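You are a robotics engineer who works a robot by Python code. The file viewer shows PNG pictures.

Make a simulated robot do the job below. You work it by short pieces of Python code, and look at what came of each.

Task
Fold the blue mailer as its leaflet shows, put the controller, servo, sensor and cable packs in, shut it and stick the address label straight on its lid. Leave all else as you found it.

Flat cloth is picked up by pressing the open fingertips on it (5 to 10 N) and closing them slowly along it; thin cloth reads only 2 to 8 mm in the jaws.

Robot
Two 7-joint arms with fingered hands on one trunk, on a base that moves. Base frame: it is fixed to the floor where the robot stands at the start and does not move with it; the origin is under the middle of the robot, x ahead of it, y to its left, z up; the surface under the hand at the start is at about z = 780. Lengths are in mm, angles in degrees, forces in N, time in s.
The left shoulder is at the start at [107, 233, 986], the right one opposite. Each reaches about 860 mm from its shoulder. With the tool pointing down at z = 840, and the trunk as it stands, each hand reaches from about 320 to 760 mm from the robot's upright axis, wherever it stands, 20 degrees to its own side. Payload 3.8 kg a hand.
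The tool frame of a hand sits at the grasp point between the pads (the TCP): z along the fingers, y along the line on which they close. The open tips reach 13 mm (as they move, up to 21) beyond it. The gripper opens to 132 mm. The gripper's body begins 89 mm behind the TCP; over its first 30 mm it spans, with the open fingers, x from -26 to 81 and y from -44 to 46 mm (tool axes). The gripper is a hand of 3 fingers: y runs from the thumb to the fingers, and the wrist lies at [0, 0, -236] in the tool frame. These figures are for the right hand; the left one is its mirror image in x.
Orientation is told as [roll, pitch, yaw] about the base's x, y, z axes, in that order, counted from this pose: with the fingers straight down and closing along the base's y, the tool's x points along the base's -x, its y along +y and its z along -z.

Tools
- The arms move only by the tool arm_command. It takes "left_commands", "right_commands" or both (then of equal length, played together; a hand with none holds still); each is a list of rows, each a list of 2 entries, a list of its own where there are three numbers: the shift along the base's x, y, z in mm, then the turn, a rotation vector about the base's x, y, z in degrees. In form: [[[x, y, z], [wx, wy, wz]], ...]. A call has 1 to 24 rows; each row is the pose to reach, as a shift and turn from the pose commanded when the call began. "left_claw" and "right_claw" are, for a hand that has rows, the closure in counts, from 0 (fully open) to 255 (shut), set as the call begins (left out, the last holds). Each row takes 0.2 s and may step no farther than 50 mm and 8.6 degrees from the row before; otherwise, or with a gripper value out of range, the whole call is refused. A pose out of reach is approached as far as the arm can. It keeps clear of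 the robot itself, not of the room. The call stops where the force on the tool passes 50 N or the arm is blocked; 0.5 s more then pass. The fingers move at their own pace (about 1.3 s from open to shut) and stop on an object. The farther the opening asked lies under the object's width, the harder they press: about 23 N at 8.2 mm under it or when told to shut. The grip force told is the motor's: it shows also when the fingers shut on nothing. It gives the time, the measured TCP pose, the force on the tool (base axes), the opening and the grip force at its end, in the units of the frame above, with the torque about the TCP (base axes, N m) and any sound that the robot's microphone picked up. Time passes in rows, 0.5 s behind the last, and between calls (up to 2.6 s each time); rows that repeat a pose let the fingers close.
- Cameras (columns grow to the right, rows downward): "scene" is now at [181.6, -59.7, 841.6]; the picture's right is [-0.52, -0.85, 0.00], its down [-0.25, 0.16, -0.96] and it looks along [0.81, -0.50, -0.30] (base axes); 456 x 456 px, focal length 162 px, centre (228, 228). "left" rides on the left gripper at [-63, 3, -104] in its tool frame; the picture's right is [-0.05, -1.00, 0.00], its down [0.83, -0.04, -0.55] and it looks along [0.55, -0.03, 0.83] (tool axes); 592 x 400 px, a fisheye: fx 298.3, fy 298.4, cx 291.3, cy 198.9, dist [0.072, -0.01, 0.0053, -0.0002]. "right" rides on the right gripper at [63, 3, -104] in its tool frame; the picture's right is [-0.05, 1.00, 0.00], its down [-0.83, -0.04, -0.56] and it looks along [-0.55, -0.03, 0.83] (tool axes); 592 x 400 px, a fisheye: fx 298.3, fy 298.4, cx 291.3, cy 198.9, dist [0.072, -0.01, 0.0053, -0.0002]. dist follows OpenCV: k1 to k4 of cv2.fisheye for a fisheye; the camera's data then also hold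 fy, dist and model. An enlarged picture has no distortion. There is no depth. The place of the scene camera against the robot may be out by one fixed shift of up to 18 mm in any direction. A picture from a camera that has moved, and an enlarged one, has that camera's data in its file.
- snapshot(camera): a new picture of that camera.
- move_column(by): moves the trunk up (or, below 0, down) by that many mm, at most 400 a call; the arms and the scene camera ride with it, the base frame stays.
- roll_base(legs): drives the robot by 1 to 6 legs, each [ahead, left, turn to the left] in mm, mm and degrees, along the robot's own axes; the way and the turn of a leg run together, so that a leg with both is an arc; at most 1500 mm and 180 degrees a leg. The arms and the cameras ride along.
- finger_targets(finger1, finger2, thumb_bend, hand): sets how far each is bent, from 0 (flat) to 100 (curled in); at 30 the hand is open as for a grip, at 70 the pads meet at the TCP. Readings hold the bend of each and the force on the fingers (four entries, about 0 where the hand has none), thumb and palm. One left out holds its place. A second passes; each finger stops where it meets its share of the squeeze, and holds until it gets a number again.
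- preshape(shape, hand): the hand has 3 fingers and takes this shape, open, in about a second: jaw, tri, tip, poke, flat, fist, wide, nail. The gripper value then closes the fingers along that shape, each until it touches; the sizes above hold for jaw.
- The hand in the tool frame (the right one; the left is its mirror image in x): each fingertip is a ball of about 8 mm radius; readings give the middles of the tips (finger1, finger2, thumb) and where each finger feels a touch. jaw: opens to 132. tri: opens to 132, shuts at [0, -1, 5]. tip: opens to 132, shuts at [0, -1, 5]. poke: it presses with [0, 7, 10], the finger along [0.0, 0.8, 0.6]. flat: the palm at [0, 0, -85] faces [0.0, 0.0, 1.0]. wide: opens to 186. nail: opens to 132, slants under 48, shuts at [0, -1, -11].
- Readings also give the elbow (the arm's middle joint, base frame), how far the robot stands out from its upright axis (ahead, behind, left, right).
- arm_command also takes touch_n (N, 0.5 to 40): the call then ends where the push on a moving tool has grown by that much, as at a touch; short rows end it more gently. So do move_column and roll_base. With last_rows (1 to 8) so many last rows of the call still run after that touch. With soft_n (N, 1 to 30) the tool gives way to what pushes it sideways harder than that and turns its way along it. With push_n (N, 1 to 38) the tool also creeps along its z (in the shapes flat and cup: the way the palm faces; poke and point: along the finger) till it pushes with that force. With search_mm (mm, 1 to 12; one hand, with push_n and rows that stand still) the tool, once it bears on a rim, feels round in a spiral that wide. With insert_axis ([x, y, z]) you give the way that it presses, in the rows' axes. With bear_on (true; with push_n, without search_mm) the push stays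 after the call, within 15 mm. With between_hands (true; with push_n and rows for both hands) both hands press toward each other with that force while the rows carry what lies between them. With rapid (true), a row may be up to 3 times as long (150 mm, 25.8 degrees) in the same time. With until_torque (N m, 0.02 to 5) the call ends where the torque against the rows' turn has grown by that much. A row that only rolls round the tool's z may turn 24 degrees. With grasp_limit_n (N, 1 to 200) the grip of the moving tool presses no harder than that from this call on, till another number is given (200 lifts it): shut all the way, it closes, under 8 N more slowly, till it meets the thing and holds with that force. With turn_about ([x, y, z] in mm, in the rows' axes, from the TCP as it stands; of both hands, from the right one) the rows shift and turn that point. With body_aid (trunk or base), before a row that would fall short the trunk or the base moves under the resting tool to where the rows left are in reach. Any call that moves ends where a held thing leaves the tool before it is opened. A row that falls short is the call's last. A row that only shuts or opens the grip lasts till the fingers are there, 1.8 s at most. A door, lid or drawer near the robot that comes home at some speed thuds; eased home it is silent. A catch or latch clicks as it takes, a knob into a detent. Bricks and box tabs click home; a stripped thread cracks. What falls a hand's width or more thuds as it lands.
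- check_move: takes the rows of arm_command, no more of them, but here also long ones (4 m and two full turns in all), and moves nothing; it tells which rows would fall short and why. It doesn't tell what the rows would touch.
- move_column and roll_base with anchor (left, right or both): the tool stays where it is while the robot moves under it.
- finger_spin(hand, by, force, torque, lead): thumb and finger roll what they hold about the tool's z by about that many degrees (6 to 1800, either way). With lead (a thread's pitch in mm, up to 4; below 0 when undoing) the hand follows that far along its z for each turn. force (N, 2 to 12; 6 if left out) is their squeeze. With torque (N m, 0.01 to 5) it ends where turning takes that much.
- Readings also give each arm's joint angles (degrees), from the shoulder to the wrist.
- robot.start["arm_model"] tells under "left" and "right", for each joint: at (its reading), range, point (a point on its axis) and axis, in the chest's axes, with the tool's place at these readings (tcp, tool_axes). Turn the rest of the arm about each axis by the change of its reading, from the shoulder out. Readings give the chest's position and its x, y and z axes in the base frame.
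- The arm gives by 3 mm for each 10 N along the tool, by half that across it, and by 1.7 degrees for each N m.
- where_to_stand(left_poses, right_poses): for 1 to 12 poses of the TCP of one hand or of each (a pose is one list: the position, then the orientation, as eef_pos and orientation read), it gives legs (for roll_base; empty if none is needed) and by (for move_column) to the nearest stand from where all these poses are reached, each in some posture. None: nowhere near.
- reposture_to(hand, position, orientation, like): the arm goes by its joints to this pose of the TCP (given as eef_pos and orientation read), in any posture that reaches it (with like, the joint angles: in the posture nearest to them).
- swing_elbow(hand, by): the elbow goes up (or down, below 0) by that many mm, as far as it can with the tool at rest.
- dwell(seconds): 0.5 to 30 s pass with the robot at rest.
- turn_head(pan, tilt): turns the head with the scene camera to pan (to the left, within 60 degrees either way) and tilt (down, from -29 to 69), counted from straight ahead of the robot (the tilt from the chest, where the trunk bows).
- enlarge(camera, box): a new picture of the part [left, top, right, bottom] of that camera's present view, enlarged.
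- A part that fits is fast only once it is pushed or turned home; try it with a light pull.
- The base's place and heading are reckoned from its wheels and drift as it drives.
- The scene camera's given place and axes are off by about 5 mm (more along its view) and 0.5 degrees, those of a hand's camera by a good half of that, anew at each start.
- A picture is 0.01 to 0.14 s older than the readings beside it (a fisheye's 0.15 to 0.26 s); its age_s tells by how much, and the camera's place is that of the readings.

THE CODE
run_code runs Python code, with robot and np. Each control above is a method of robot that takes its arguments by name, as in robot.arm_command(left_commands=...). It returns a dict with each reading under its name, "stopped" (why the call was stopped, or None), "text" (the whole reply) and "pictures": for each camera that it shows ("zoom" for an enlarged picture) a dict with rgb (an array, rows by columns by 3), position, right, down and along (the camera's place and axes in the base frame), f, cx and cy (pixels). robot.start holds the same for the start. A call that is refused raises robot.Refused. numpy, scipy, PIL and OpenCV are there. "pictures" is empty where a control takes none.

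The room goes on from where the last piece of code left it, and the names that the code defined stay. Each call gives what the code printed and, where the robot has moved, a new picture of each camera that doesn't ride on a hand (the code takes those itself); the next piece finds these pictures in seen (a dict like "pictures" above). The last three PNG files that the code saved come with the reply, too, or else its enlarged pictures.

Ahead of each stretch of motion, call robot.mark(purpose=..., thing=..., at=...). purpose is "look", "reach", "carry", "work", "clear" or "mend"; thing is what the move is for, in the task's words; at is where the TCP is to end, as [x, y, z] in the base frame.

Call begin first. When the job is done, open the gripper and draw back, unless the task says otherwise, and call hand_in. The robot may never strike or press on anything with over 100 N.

Request:
begin()

```text
The code runs in /workdir/runs/start0.
t: 0.0
left_eef_pos: [514.6, 13.1, 952.8]
left_orientation: [0.0, 0.1, -0.1]
left_wrist_force: [-0.1, 0.0, 0.3]
left_moment: [0.0, 0.01, 0.0]
left_opening: 132.2
left_finger_force: 0.1
left_shape: jaw
left_bend: [30.0, 30.0, 30.0]
left_finger forces: [0.0, 0.1, 0.0, 0.0, 0.0, 0.1]
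left_fingertips: [[-12.0, 74.0, 5.1], [12.5, 74.3, 5.2], [0.4, -75.0, 4.0]]
left_joint angles: [131.3, 39.5, -54.7, 82.2, -81.6, 115.2, -14.3]
left_elbow: [420.4, 263.7, 1060.3]
right_eef_pos: [326.8, -295.3, 953.2]
right_orientation: [0.0, -0.1, -0.1]
right_wrist_force: [-0.2, -0.1, 0.2]
right_moment: [0.0, -0.01, -0.01]
right_opening: 131.9
right_finger_force: 0.0
right_shape: jaw
right_bend: [30.0, 30.0, 30.0]
right_finger forces: [0.0, 0.0, 0.1, 0.0, 0.1, 0.0]
right_fingertips: [[11.7, 74.3, 5.5], [-11.7, 73.9, 4.9], [0.3, -74.6, 4.5]]
right_joint angles: [19.9, 113.7, 53.3, 125.8, 129.7, -104.9, -30.1]
right_elbow: [164.5, -526.0, 1094.7]
trunk travel left (down, up): [-275.0, 207.0]
robot x, y, heading: [1.9, 1.3, 0.1]
stands out: [602.0, 294.0, 337.0, 599.0]
chest position: [58.8, 0.2, 978.4]
chest axes: [[0.8296, 0.0, -0.5584], [0.0, 1.0, 0.0], [0.5584, 0.0, 0.8296]]
head pan, tilt: [-31.6, 17.2]
at 0 s; pictures: scene
```

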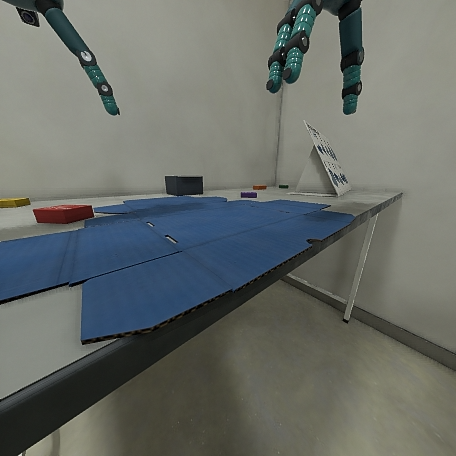

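```python
from PIL import Image
import json
print(robot.start.keys())
for k,v in robot.start.items():
    if k not in ('pictures',): print(k, str(v)[:1500])
def snap(cam, name=None):
    r = robot.snapshot(camera=cam)
    p = r['pictures'][cam]
    Image.fromarray(np.asarray(p['rgb']).astype(np.uint8)).save((name or cam)+'.png')
    return p
pl=snap('left'); pr=snap('right')
for p in (pl,pr): print({k:v for k,v in p.items() if k!='rgb'})
```

```text
dict_keys(['stopped', 'text', 't', 'left_eef_pos', 'left_orientation', 'left_wrist_force', 'left_moment', 'left_opening', 'left_finger_force', 'left_shape', 'left_bend', 'left_finger forces', 'left_fingertips', 'left_joint angles', 'left_elbow', 'right_eef_pos', 'right_orientation', 'right_wrist_force', 'right_moment', 'right_opening', 'right_finger_force', 'right_shape', 'right_bend', 'right_finger forces', 'right_fingertips', 'right_joint angles', 'right_elbow', 'trunk travel left (down, up)', 'robot x, y, heading', 'stands out', 'chest position', 'chest axes', 'head pan, tilt', 'pictures', 'arm_model'])
stopped None
text t: 0.0
left_eef_pos: [514.6, 13.1, 952.8]
left_orientation: [0.0, 0.1, -0.1]
left_wrist_force: [-0.1, 0.0, 0.3]
left_moment: [0.0, 0.01, 0.0]
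left_opening: 132.2
left_finger_force: 0.1
left_shape: jaw
left_bend: [30.0, 30.0, 30.0]
left_finger forces: [0.0, 0.1, 0.0, 0.0, 0.0, 0.1]
left_fingertips: [[-12.0, 74.0, 5.1], [12.5, 74.3, 5.2], [0.4, -75.0, 4.0]]
left_joint angles: [131.3, 39.5, -54.7, 82.2, -81.6, 115.2, -14.3]
left_elbow: [420.4, 263.7, 1060.3]
right_eef_pos: [326.8, -295.3, 953.2]
right_orientation: [0.0, -0.1, -0.1]
right_wrist_force: [-0.2, -0.1, 0.2]
right_moment: [0.0, -0.01, -0.01]
right_opening: 131.9
right_finger_force: 0.0
right_shape: jaw
right_bend: [30.0, 30.0, 30.0]
right_finger forces: [0.0, 0.0, 0.1, 0.0, 0.1, 0.0]
right_fingertips: [[11.7, 74.3, 5.5], [-11.7, 73.9, 4.9], [0.3, -74.6, 4.5]]
right_joint angles: [19.9, 113.7, 53.3, 125.8, 129.7, -104.9, -30.1]
right_elbow: [164.5, -526.0, 1094.7]
trunk travel left (down, up): [-275.0, 207.0]
robot x, y, heading: [1.9, 1.3, 0.1]
stands out: [602.0, 294.0, 337.0, 599.0]
chest position: [58.8, 0.2, 978.4]
chest axes: [[0.8296, 0.0, -0.5584], [0.0, 1.0, 0.0], [0.5584, 0.0, 0.8296]]
head pan, tilt: [-31.6, 17.2]
t 0.0
left_eef_pos [514.6, 13.1, 952.8]
left_orientation [0.0, 0.1, -0.1]
left_wrist_force [-0.1, 0.0, 0.3]
left_moment [0.0, 0.01, 0.0]
left_opening 132.2
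left_finger_force 0.1
left_shape jaw
left_bend [30.0, 30.0, 30.0]
left_finger forces [0.0, 0.1, 0.0, 0.0, 0.0, 0.1]
left_fingertips [[-12.0, 74.0, 5.1], [12.5, 74.3, 5.2], [0.4, -75.0, 4.0]]
left_joint angles [131.3, 39.5, -54.7, 82.2, -81.6, 115.2, -14.3]
left_elbow [420.4, 263.7, 1060.3]
right_eef_pos [326.8, -295.3, 953.2]
right_orientation [0.0, -0.1, -0.1]
right_wrist_force [-0.2, -0.1, 0.2]
right_moment [0.0, -0.01, -0.01]
right_opening 131.9
right_finger_force 0.0
right_shape jaw
right_bend [30.0, 30.0, 30.0]
right_finger forces [0.0, 0.0, 0.1, 0.0, 0.1, 0.0]
right_fingertips [[11.7, 74.3, 5.5], [-11.7, 73.9, 4.9], [0.3, -74.6, 4.5]]
right_joint angles [19.9, 113.7, 53.3, 125.8, 129.7, -104.9, -30.1]
right_elbow [164.5, -526.0, 1094.7]
trunk travel left (down, up) [-275.0, 207.0]
robot x, y, heading [1.9, 1.3, 0.1]
stands out [602.0, 294.0, 337.0, 599.0]
chest position [58.8, 0.2, 978.4]
chest axes [[0.8296, 0.0, -0.5584], [0.0, 1.0, 0.0], [0.5584, 0.0, 0.8296]]
head pan, tilt [-31.6, 17.2]
arm_model {'left': {'at': [131.33, 39.45, -54.74, 82.17, -81.64, 115.16, -14.27], 'range': [[-66.0, 170.0], [-23.0, 147.0], [-147.0, 147.0], [2.0, 144.0], [-164.0, 164.0], [-115.0, 115.0], [-172.0, 172.0]], 'point': [[20.0, 173.9, 0.0], [35.3, 232.9, 32.4], [102.5, 250.4, 99.7], [255.0, 264.4, 268.1], [270.9, 189.9, 332.4], [260.2, 12.4, 428.9], [291.0, 12.4, 383.3]], 'axis': [[0.0, -0.9553, -0.2955], [-0.6604, -0.2219, 0.7174], [-0.695, -0.1813, -0.6958], [0.7035, -0.3718, -0.6057], [0.0528, 0.8772, -0.4772], [0.8035, 0.2465, 0.5419], [-0.5591, 0.0, 0.8291]], 'slides': [False, False, False, False, False, False, False], 'tcp': [392.4, 12.4, 233.0], 'tool_axes': [[-0.8291, 0.0001, -0.5591], [0.0001, 1.0, 0.0001], [0.5591, 0.0, -0.8291]]}, 'right': {'at': [19.9, 113.72, 53.3, 125.79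, 129.67, -104.93, -30.08], 'range': [[-66.0, 170.0], [-23.0, 147.0], [-147.0, 147.0], [2.0, 144.0], [-164.0, 164.0], [-115.0, 115.0], [-172.0, 172.0]], 'point': [[20.0, -173.9, 0.0], [26.9, -242.6, 1.2], [23.2, -331.3, 39.4], [23.1, -527.5, 154.9], [51.8, -463.5, 225.8], [104.1, -294.4, 323.9], [134.8, -294.4, 278.3]], 'axis': [[0.0, -0.9553, 0.2955], [-0.9403, -0.1006, -0.3252], [-0.0387, -0.9175, 0.3958], [-0.956, 0.1493, 0.2525], [0.2585, 0.8356, 0.4847], [0.717, -0.5022, 0.4834], [0.5589, -0.0002, -0.8292]], 'slides': [False, False, False, False, False, False, False], 'tcp': [236.2, -294.5, 127.9], 'tool_axes': [[-0.8292, 0.0012, -0.5589], [0.0011, 1.0, 0.0005], [0.5589, -0.0002, -0.8292]]}}
{'position': array([ 577.5,   15.5, 1057. ]), 'right': array([ 0.0523, -0.9987, -0.0017]), 'down': array([-0.8314, -0.0445,  0.554 ]), 'along': array([-0.5532, -0.0277, -0.8326]), 'f': 298.3, 'cx': 291.3, 'cy': 198.9, 'fy': 298.4, 'dist': array([ 0.072 , -0.01  ,  0.0053, -0.0002]), 'model': 'fisheye', 'age_s': 0.23}
{'position': array([ 263.2, -291.7, 1056.7]), 'right': array([5.380e-02, 9.986e-01, 1.000e-04]), 'down': array([ 0.8299, -0.0448,  0.5561]), 'along': array([ 0.5553, -0.0298, -0.8311]), 'f': 298.3, 'cx': 291.3, 'cy': 198.9, 'fy': 298.4, 'dist': array([ 0.072 , -0.01  ,  0.0053, -0.0002]), 'model': 'fisheye', 'age_s': 0.225}
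at 0 s; pictures: left.png, right.png
```

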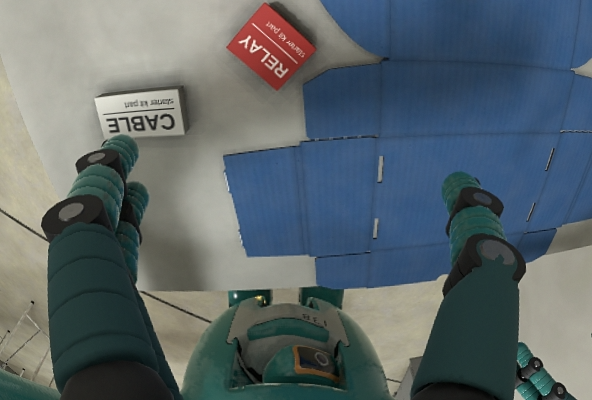

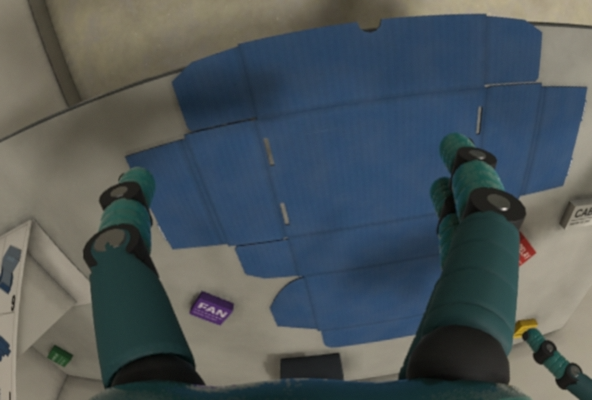

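```python
def zoom(cam, box, name):
    r = robot.enlarge(camera=cam, box=box)
    p = r['pictures']['zoom']
    Image.fromarray(np.asarray(p['rgb']).astype(np.uint8)).save(name+'.png')
    return p
z1=zoom('scene',[280,115,370,205],'z1')
print({k:v for k,v in z1.items() if k!='rgb'}, z1['rgb'].shape)
z2=zoom('scene',[150,140,310,240],'z2')
z3=zoom('scene',[0,150,160,260],'z3')
```

```text
{'position': array([181.6, -59.7, 841.6]), 'right': array([-0.5243, -0.8516,  0.    ]), 'down': array([-0.2521,  0.1552, -0.9552]), 'along': array([ 0.8134, -0.5008, -0.296 ]), 'f': 823.4, 'cx': -263.5, 'cy': 572.5, 'age_s': 0.033} (456, 456, 3)
at 0 s; pictures: z1.png, z2.png, z3.png
```

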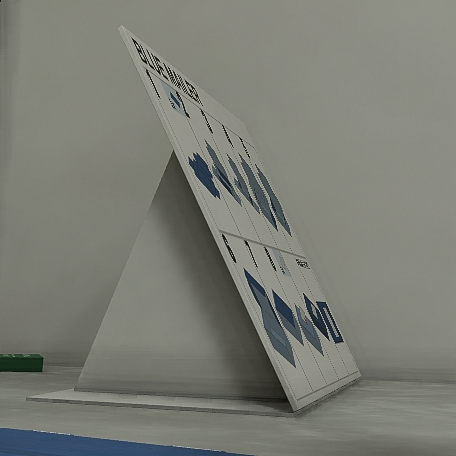

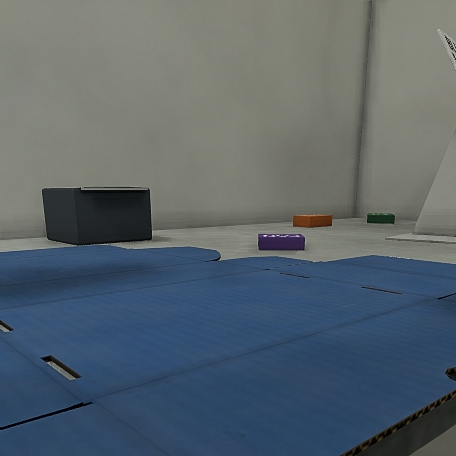

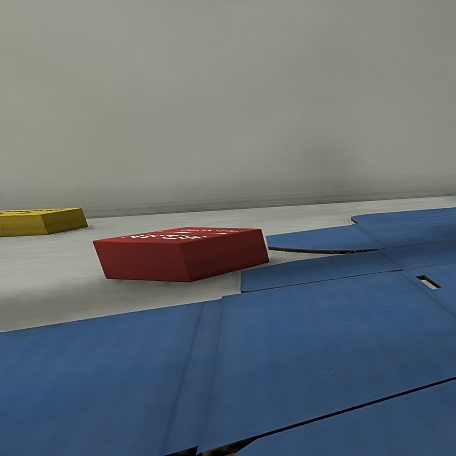

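```python
z1=zoom('right',[0,200,150,400],'z1')
print({k:v for k,v in z1.items() if k!='rgb'}, z1['rgb'].shape)
z2=zoom('scene',[300,130,360,200],'z2')
z3=zoom('right',[100,0,592,400],'z3')
```

```text
{'position': array([ 263.2, -291.7, 1056.7]), 'right': array([5.380e-02, 9.986e-01, 1.000e-04]), 'down': array([ 0.8299, -0.0448,  0.5561]), 'along': array([ 0.5553, -0.0298, -0.8311]), 'f': 535.8, 'cx': 861.2, 'cy': -2.4, 'age_s': 0.225} (592, 592, 3)
at 0 s; pictures: z1.png, z2.png, z3.png
```

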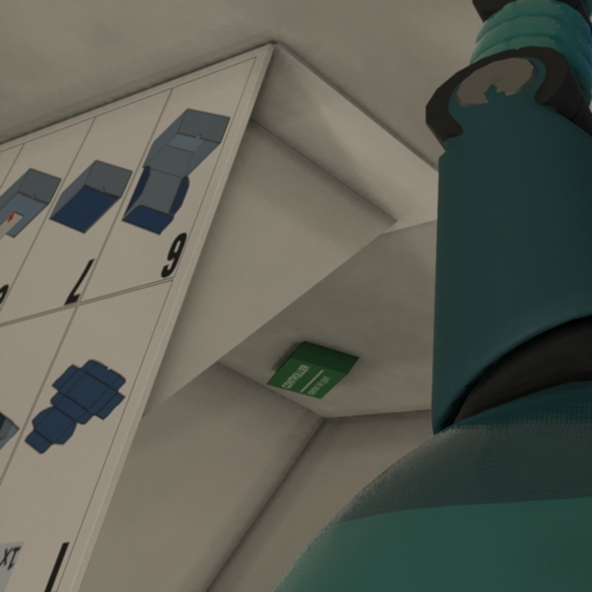

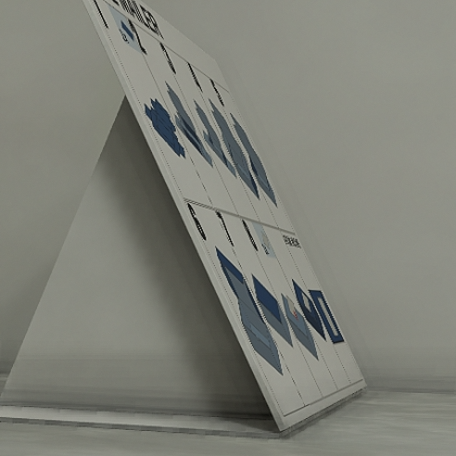

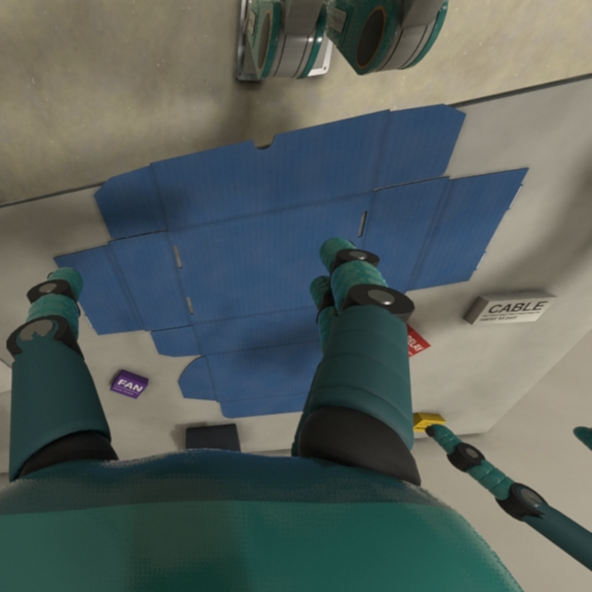

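```python
import cv2
from scipy.spatial.transform import Rotation as Rot
np.set_printoptions(precision=1, suppress=True, linewidth=160)
def ray(p,u,v):
    if p.get('model')=='fisheye':
        K=np.array([[p['f'],0,p['cx']],[0,p.get('fy',p['f']),p['cy']],[0,0,1.]])
        x=(u-p['cx'])/p['f']; y=(v-p['cy'])/p.get('fy',p['f'])
        rd=np.hypot(x,y); th=rd; k=np.array(p['dist'])
        for _ in range(20):
            f_=th*(1+k[0]*th**2+k[1]*th**4+k[2]*th**6+k[3]*th**8)-rd
            d_=1+3*k[0]*th**2+5*k[1]*th**4+7*k[2]*th**6+9*k[3]*th**8
            th-=f_/d_
        s=np.sin(th)/max(rd,1e-9)
        d=np.array([x*s,y*s,np.cos(th)])
    else:
        d=np.array([(u-p['cx'])/p['f'],(v-p['cy'])/p.get('fy',p['f']),1.])
    w=d[0]*np.array(p['right'])+d[1]*np.array(p['down'])+d[2]*np.array(p['along'])
    return np.array(p['position'],float), w/np.linalg.norm(w)
def hit(p,u,v,z=780.):
    o,w=ray(p,u,v); return o+w*(z-o[2])/w[2]
def proj(p,P):
    P=np.asarray(P,float); d=P-np.array(p['position'])
    x=d@np.array(p['right']); y=d@np.array(p['down']); z=d@np.array(p['along'])
    if p.get('model')=='fisheye':
        r=np.hypot(x,y); th=np.arctan2(r,z); k=np.array(p['dist'])
        rd=th*(1+k[0]*th**2+k[1]*th**4+k[2]*th**6+k[3]*th**8)
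        s=rd/np.maximum(r,1e-9)
        u=p['cx']+p['f']*x*s; v=p['cy']+p.get('fy',p['f'])*y*s
        u=np.where(th>1.5,-1e4,u)
    else:
        zz=np.where(z>1,z,1e-6)
        u=p['cx']+p['f']*x/zz; v=p['cy']+p.get('fy',p['f'])*y/zz
    return np.stack([u,v],-1)
def tri(obs):
    A=np.zeros((3,3)); b=np.zeros(3); rs=[]
    for p,u,v in obs:
        o,w=ray(p,u,v); M=np.eye(3)-np.outer(w,w); A+=M; b+=M@o; rs.append((o,w))
    X=np.linalg.solve(A,b)
    return X,[float(round(np.linalg.norm(np.cross(X-o,w)),1)) for o,w in rs]
def top(p,xr,yr,z=780.,s=1.0,name=None,grid=50):
    # picture: up = +x, left = +y
    xs=np.arange(xr[1],xr[0],-1/s); ys=np.arange(yr[1],yr[0],-1/s)
    X,Y=np.meshgrid(xs,ys,indexing='ij')
    uv=proj(p,np.stack([X,Y,np.full_like(X,z)],-1)).astype(np.float32)
    im=cv2.remap(np.asarray(p['rgb']).astype(np.uint8),uv[...,0],uv[...,1],cv2.INTER_CUBIC)
    im=np.ascontiguousarray(im)
    if grid:
        for x in range(int(np.ceil(xr[0]/grid))*grid,int(xr[1])+1,grid):
            r=int(round((xr[1]-x)*s)); cv2.line(im,(0,r),(8,r),(255,255,0),1); cv2.putText(im,str(x),(10,r+4),0,0.38,(255,255,0),1)
            for y in range(int(np.ceil(yr[0]/grid))*grid,int(yr[1])+1,grid):
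                c=int(round((yr[1]-y)*s)); cv2.drawMarker(im,(c,r),(255,255,0),cv2.MARKER_CROSS,5,1)
        for y in range(int(np.ceil(yr[0]/grid))*grid,int(yr[1])+1,grid):
            c=int(round((yr[1]-y)*s)); cv2.putText(im,str(y),(c-14,12),0,0.38,(255,255,0),1)
    if name: Image.fromarray(im).save(name+'.png')
    return im
top(pl,(200,900),(-700,400),783,1.0,'tl'); top(pr,(200,1000),(-900,300),783,1.0,'tr')
ps=seen['scene'] if 'seen' in globals() and 'scene' in seen else robot.start['pictures']['scene']
print(hit(ps,338,196),hit(ps,352,189),hit(ps,288,193),hit(ps,284,188))
```

```text
[ 471.7 -692.2  780. ] [  618.9 -1155.9   780. ] [ 641.6 -638.9  780. ] [ 884.7 -902.1  780. ]
at 0 s; pictures: tl.png, tr.png
```

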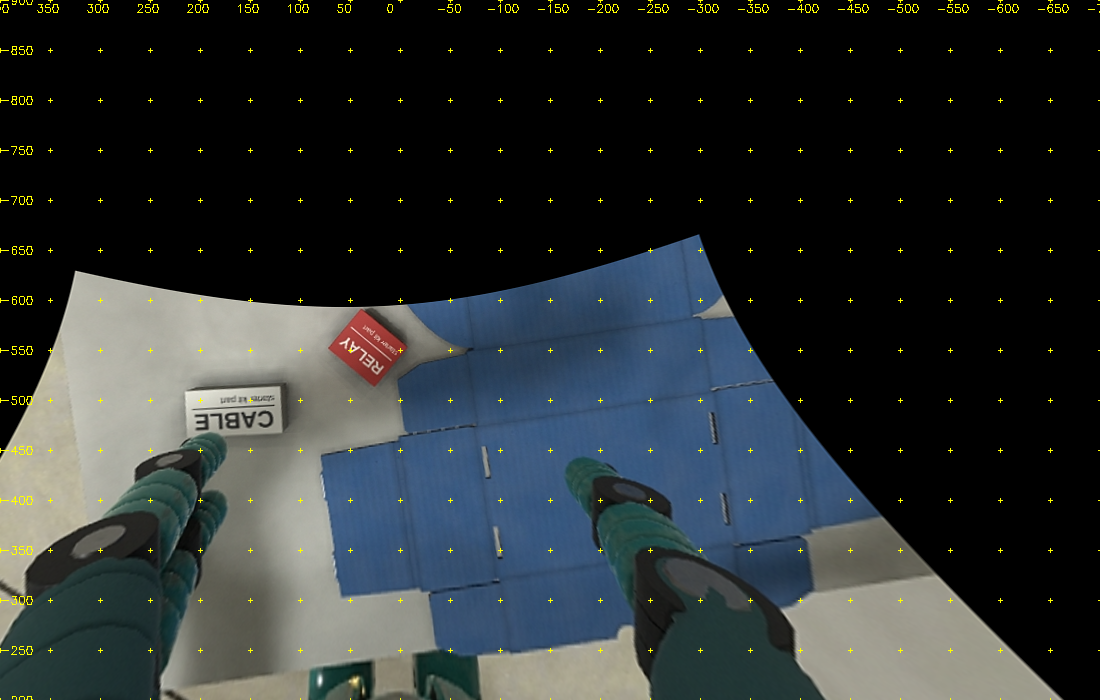

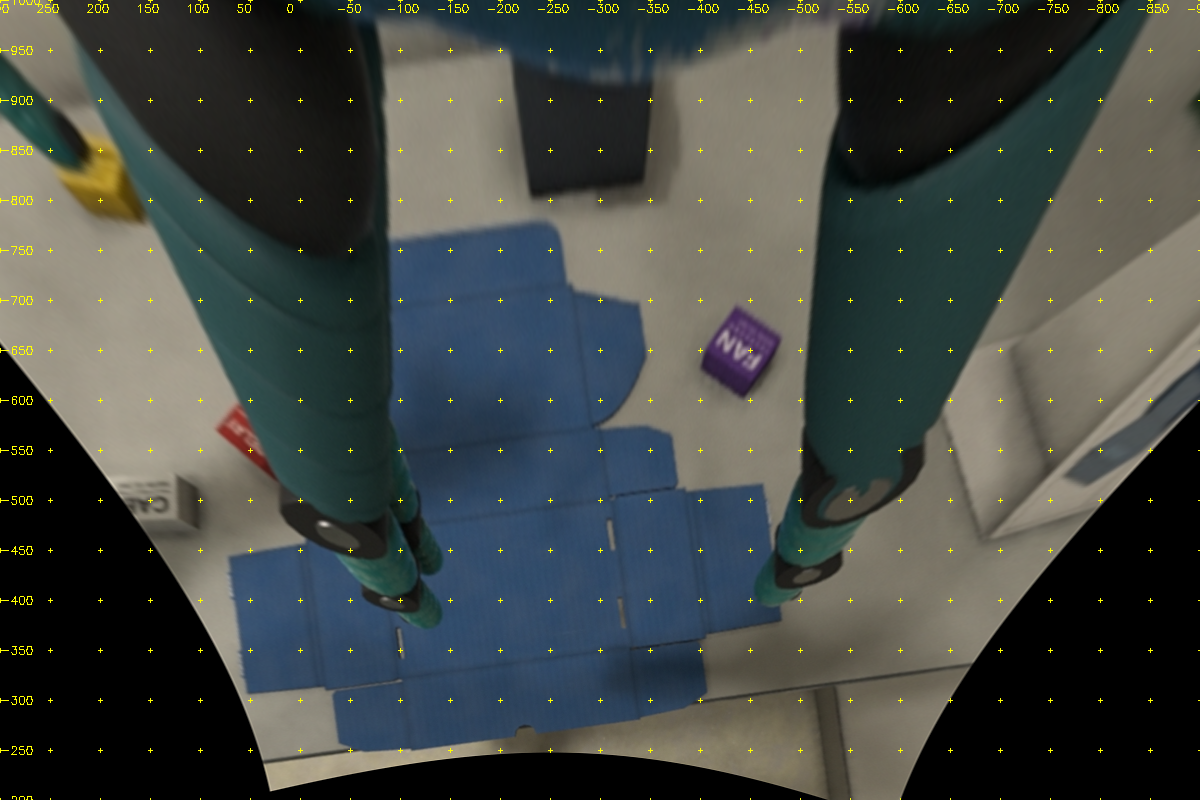

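```python
def brief(r, keys=None):
    out=[]
    for h in ('left','right'):
        out.append(f"{h}: pos {r[h+'_eef_pos']} ori {r[h+'_orientation']} F {r[h+'_wrist_force']} open {r[h+'_opening']} ff {r[h+'_finger_force']}")
    print('t',r['t'],'stopped',r['stopped']); print('\n'.join(out))
    for k in r:
        if 'sound' in k: print(k,r[k])
robot.mark(purpose="look", thing="leaflet and table", at=[327,-295,1150])
r=robot.move_column(by=200); print(r['text'])
r=robot.turn_head(pan=-35,tilt=25)
ps=snap('scene'); pl=snap('left'); pr=snap('right')
print({k:v for k,v in ps.items() if k!='rgb'})
```

```text
t: 3.1
left_eef_pos: [517.2, 13.7, 1150.0]
left_orientation: [-0.3, 0.2, -0.1]
left_wrist_force: [1.0, 0.5, 0.1]
left_moment: [0.02, 0.07, 0.0]
left_opening: 132.2
left_finger_force: 0.1
left_shape: jaw
left_bend: [30.0, 30.0, 30.0]
left_finger forces: [0.0, 0.0, 0.1, 0.0, 0.0, 0.0]
left_fingertips: [[-12.0, 74.0, 5.1], [12.5, 74.3, 5.2], [0.4, -75.0, 4.0]]
left_joint angles: [112.0, 29.5, -63.3, 60.6, -81.7, 107.9, -32.2]
left_elbow: [341.0, 239.2, 1288.0]
right_eef_pos: [327.6, -293.5, 1152.4]
right_orientation: [0.0, 0.5, -0.1]
right_wrist_force: [0.4, -0.1, -0.3]
right_moment: [-0.01, -0.02, 0.03]
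right_opening: 131.9
right_finger_force: 0.0
right_shape: jaw
right_bend: [30.0, 30.0, 30.0]
right_finger forces: [0.0, 0.0, 0.0, 0.0, 0.1, 0.0]
right_fingertips: [[11.7, 74.3, 5.5], [-11.7, 73.9, 4.9], [0.3, -74.6, 4.5]]
right_joint angles: [-3.9, 135.5, 31.0, 113.8, 135.6, -82.8, -52.5]
right_elbow: [81.5, -461.2, 1408.8]
trunk travel left (down, up): [-475.0, 7.0]
robot x, y, heading: [2.1, 1.3, 0.1]
stands out: [604.0, 280.0, 314.0, 538.0]
chest position: [-11.7, -0.5, 1178.0]
chest axes: [[0.988, 0.0001, -0.1547], [-0.0001, 1.0, 0.0], [0.1547, 0.0, 0.988]]
head pan, tilt: [-31.6, 17.2]
{'position': array([ 199.6,  -64.1, 1058.6]), 'right': array([-0.6, -0.8,  0. ]), 'down': array([-0.3,  0.2, -0.9]), 'along': array([ 0.7, -0.5, -0.4]), 'f': 162.5, 'cx': 228.0, 'cy': 228.0, 'age_s': 0.032}
at 4 s; pictures: scene, scene.png, left.png, right.png
```

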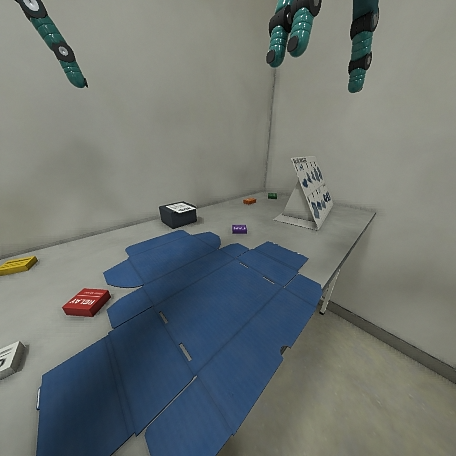

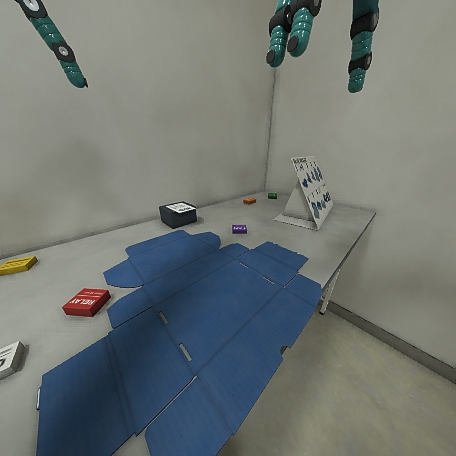

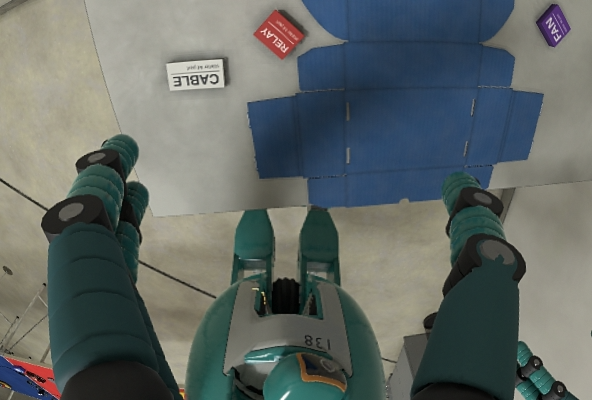

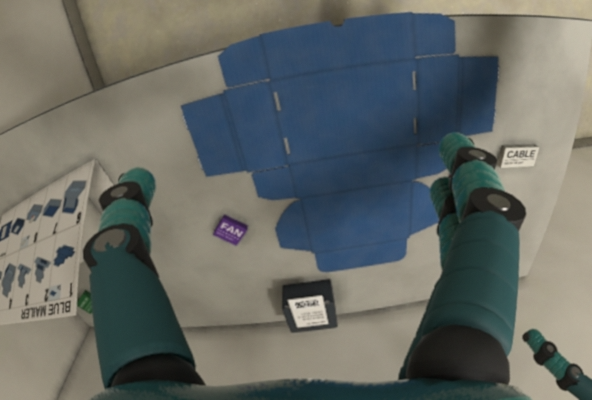

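```python
zr=zoom('right',[0,150,110,330],'z1')
zs=zoom('scene',[270,150,350,230],'z2')
print({k:v for k,v in zr.items() if k!='rgb'})
```

```text
{'position': array([ 263.4, -291.6, 1257.7]), 'right': array([0.1, 1. , 0. ]), 'down': array([ 0.8, -0. ,  0.6]), 'along': array([ 0.6, -0. , -0.8]), 'f': 682.3, 'cx': 1014.9, 'cy': 152.9, 'age_s': 0.224}
at 4 s; pictures: z1.png, z2.png
```

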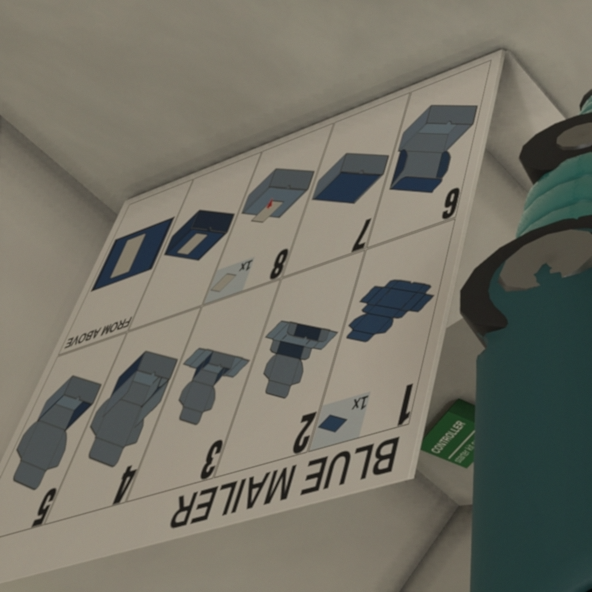

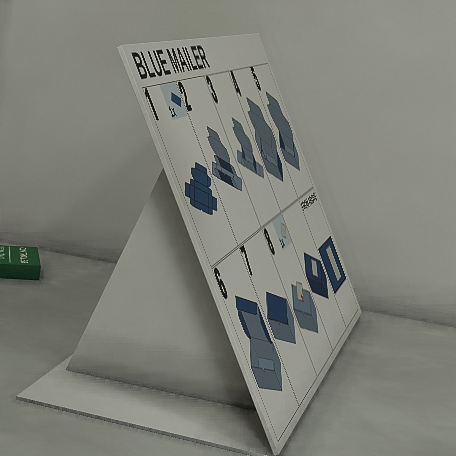

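```python
BL,e1=tri([(zr,503,50),(zs,277,455)]); TL,e2=tri([(zr,415,478),(zs,118,46)]); BR,e3=tri([(zr,127,200),(zs,361,313)])
print(BL,e1,TL,e2,BR,e3, np.linalg.norm(BR-BL), np.linalg.norm(TL-BL))
def planeview(p,O,U,V,w,h):
    a,b=np.meshgrid(np.linspace(0,1,w),np.linspace(0,1,h))
    P=O+a[...,None]*U+b[...,None]*V
    uv=proj(p,P).astype(np.float32)
    im=cv2.remap(np.asarray(p['rgb']).astype(np.uint8),uv[...,0],uv[...,1],cv2.INTER_CUBIC)
    H,W=p['rgb'].shape[:2]
    m=(uv[...,0]>2)&(uv[...,0]<W-3)&(uv[...,1]>2)&(uv[...,1]<H-3)
    return im,m
W_,H_=2000,1300
acc=np.zeros((H_,W_,3)); cnt=np.zeros((H_,W_))
for y0 in range(170,320,35):
    for x0 in (0,30,55):
        p=robot.enlarge(camera='right',box=[x0,y0,x0+50,y0+50])['pictures']['zoom']
        im,m=planeview(p,TL,BR-BL,BL-TL,W_,H_)
        acc[m]+=im[m]; cnt[m]+=1
im=(acc/np.maximum(cnt,1)[...,None]); im=np.clip(im*1.6,0,255).astype(np.uint8)
Image.fromarray(im).save('leaf.png')
Image.fromarray(im[130:720,:1000]).resize((1500,885),Image.LANCZOS).save('leafa.png')
Image.fromarray(im[130:720,1000:]).resize((1500,885),Image.LANCZOS).save('leafb.png')
leaf=im
```

```text
[ 466.3 -691.9  780.6] [2.4, 2.4] [ 612.3 -648.  1038.4] [2.2, 2.2] [  587.8 -1081.7   784.4] [4.1, 4.1] 408.28002223871164 299.4683345323748
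at 4 s; pictures: leaf.png, leafa.png, leafb.png
```

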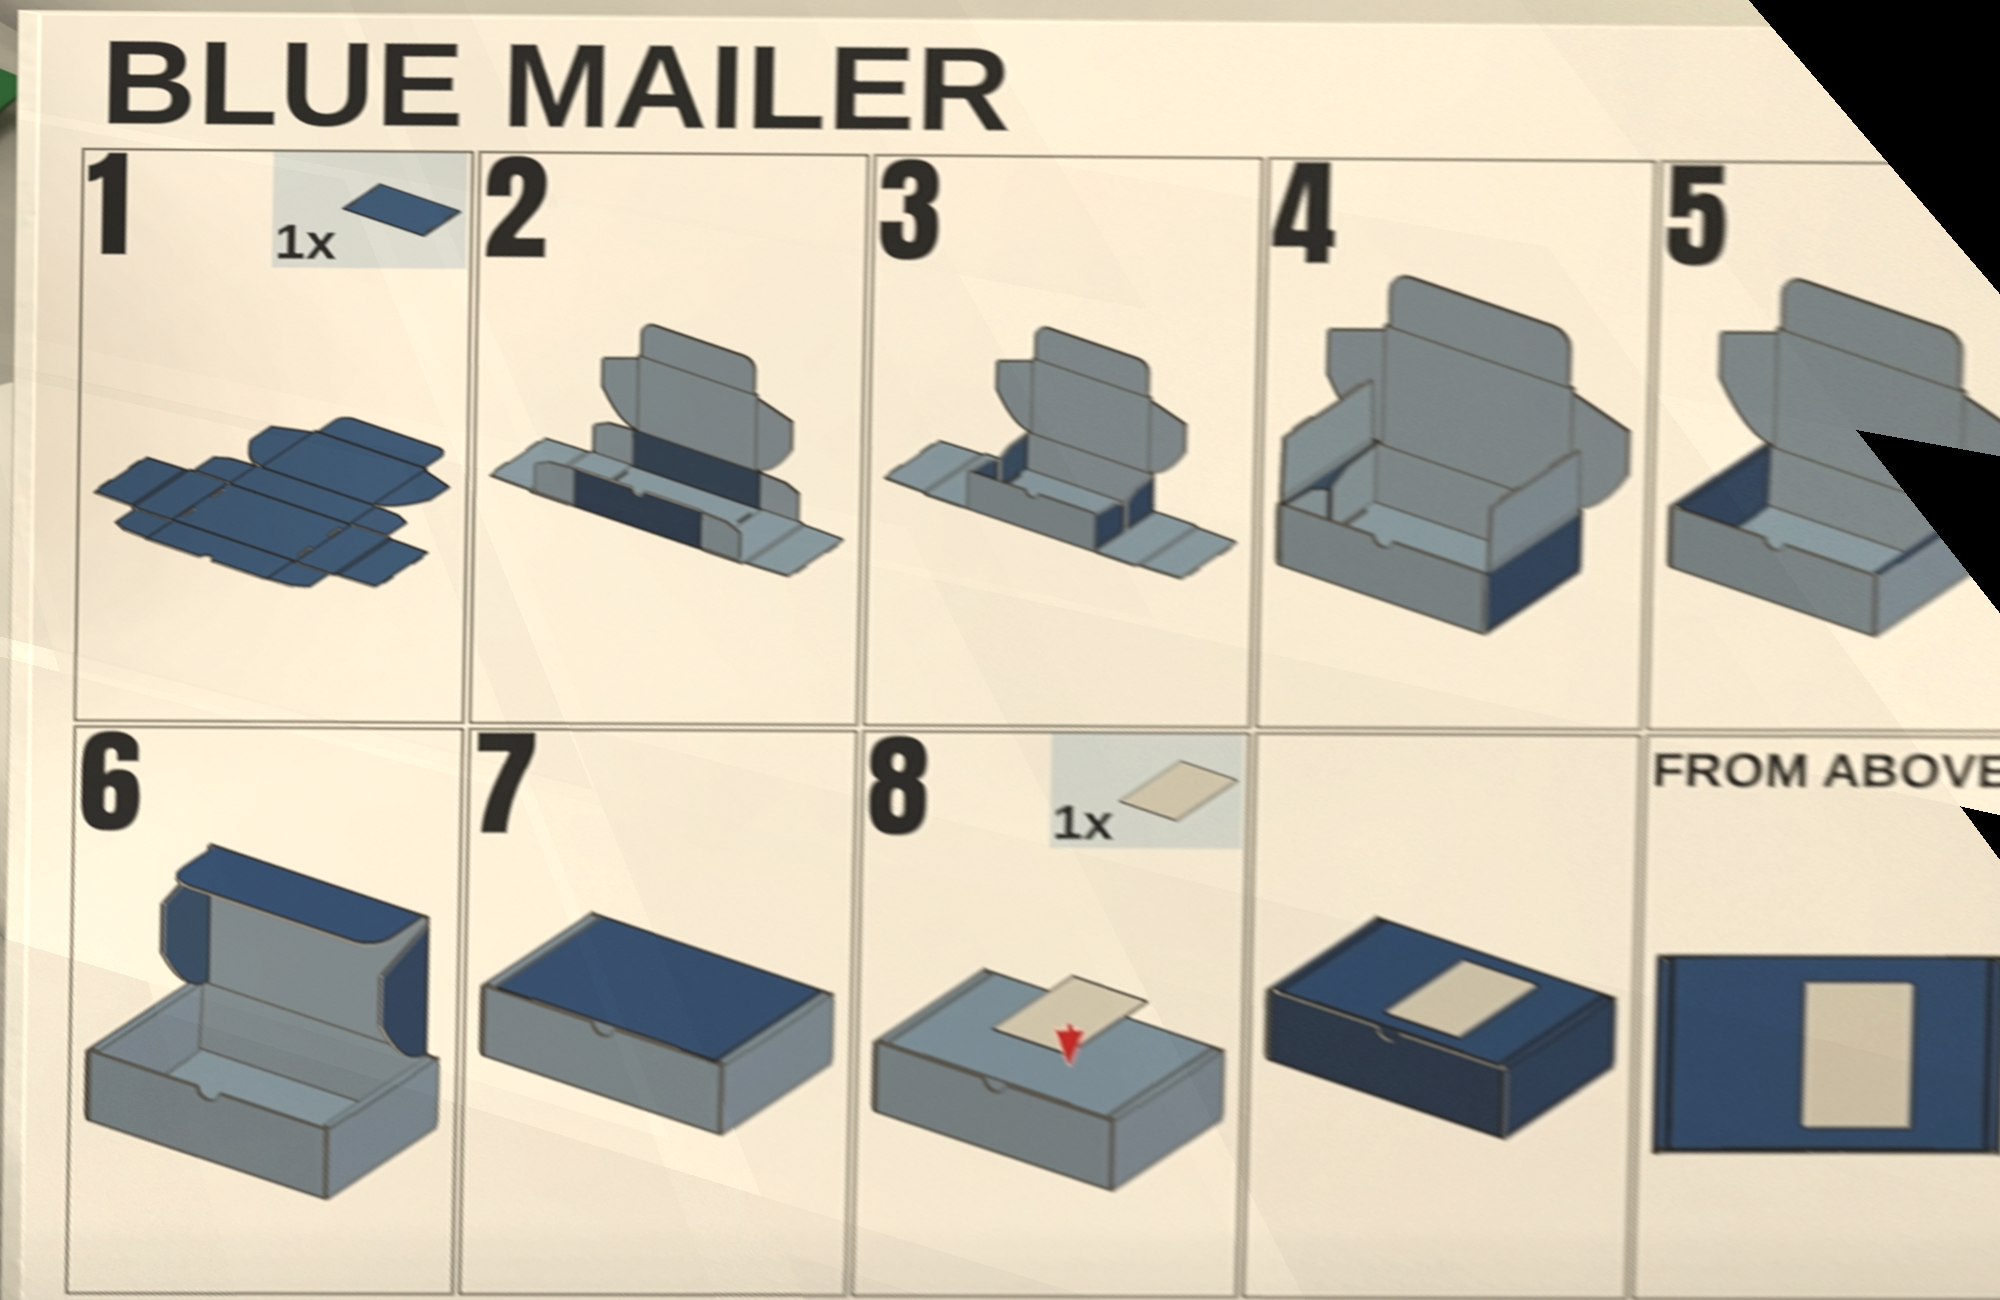

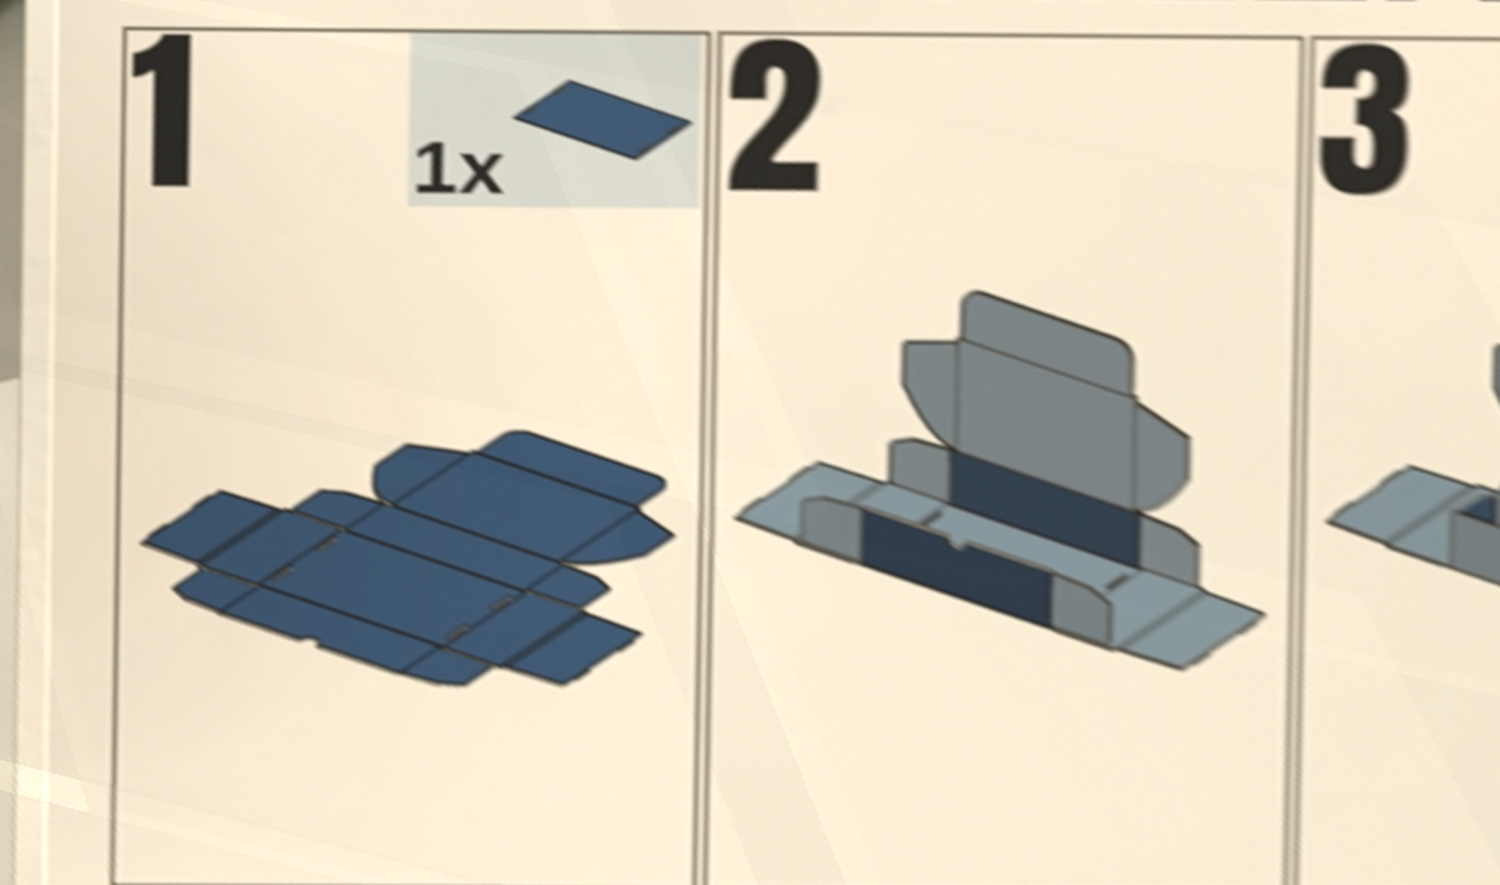

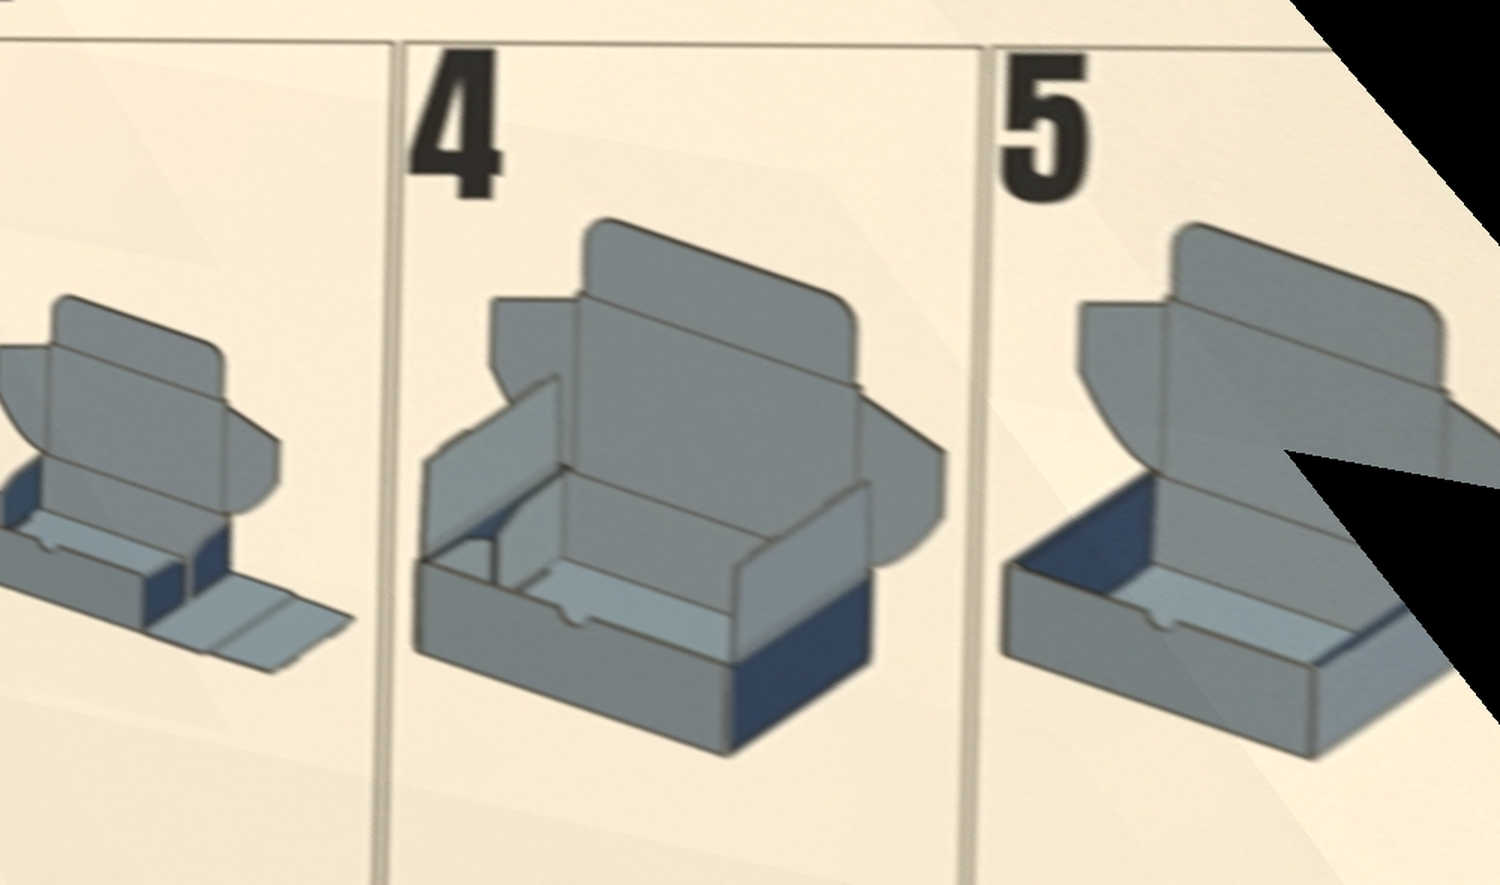

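```python
def mosaic(cam, xr, yr, z, s, step=70, size=100, name=None, grid=50, gain=1.3):
    p0=robot.snapshot(camera=cam)['pictures'][cam]
    H,W=p0['rgb'].shape[:2]
    xs=np.arange(xr[1],xr[0],-1/s); ys=np.arange(yr[1],yr[0],-1/s)
    X,Y=np.meshgrid(xs,ys,indexing='ij'); P=np.stack([X,Y,np.full_like(X,z)],-1)
    uv0=proj(p0,P)
    out=np.zeros(X.shape+(3,),np.uint8); best=np.full(X.shape,1e9)
    n=0
    for y0 in list(range(0,H-size,step))+[H-size]:
        for x0 in list(range(0,W-size,step))+[W-size]:
            m0=(uv0[...,0]>x0)&(uv0[...,0]<x0+size)&(uv0[...,1]>y0)&(uv0[...,1]<y0+size)
            if m0.sum()<200: continue
            p=robot.enlarge(camera=cam,box=[x0,y0,x0+size,y0+size])['pictures']['zoom']; n+=1
            uv=proj(p,P).astype(np.float32); h,w=p['rgb'].shape[:2]
            im=cv2.remap(np.asarray(p['rgb']).astype(np.uint8),uv[...,0],uv[...,1],cv2.INTER_LINEAR)
            d=np.maximum(abs(uv[...,0]-w/2),abs(uv[...,1]-h/2))
            m=(d<w/2-2)&(d<best); out[m]=im[m]; best[m]=d[m]
    im=np.clip(out*gain,0,255).astype(np.uint8)
    if grid:
        for x in range(int(np.ceil(xr[0]/grid))*grid,int(xr[1])+1,grid):
            r=int(round((xr[1]-x)*s)); cv2.putText(im,str(x),(2,r+4),0,0.45,(255,255,0),1)
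            for y in range(int(np.ceil(yr[0]/grid))*grid,int(yr[1])+1,grid):
                c=int(round((yr[1]-y)*s)); cv2.drawMarker(im,(c,r),(255,255,0),cv2.MARKER_CROSS,5,1)
        for y in range(int(np.ceil(yr[0]/grid))*grid,int(yr[1])+1,grid):
            c=int(round((yr[1]-y)*s)); cv2.putText(im,str(y),(c-14,12),0,0.45,(255,255,0),1)
    if name: Image.fromarray(im).save(name+'.png')
    return im
m1=mosaic('right',(220,920),(-520,260),783,2.0,name='mr')
m2=mosaic('left',(220,920),(-520,260),783,2.0,name='ml')
m3=mosaic('scene',(220,920),(-520,260),783,2.0,name='ms')
```

```text
at 4 s; pictures: mr.png, ml.png, ms.png
```

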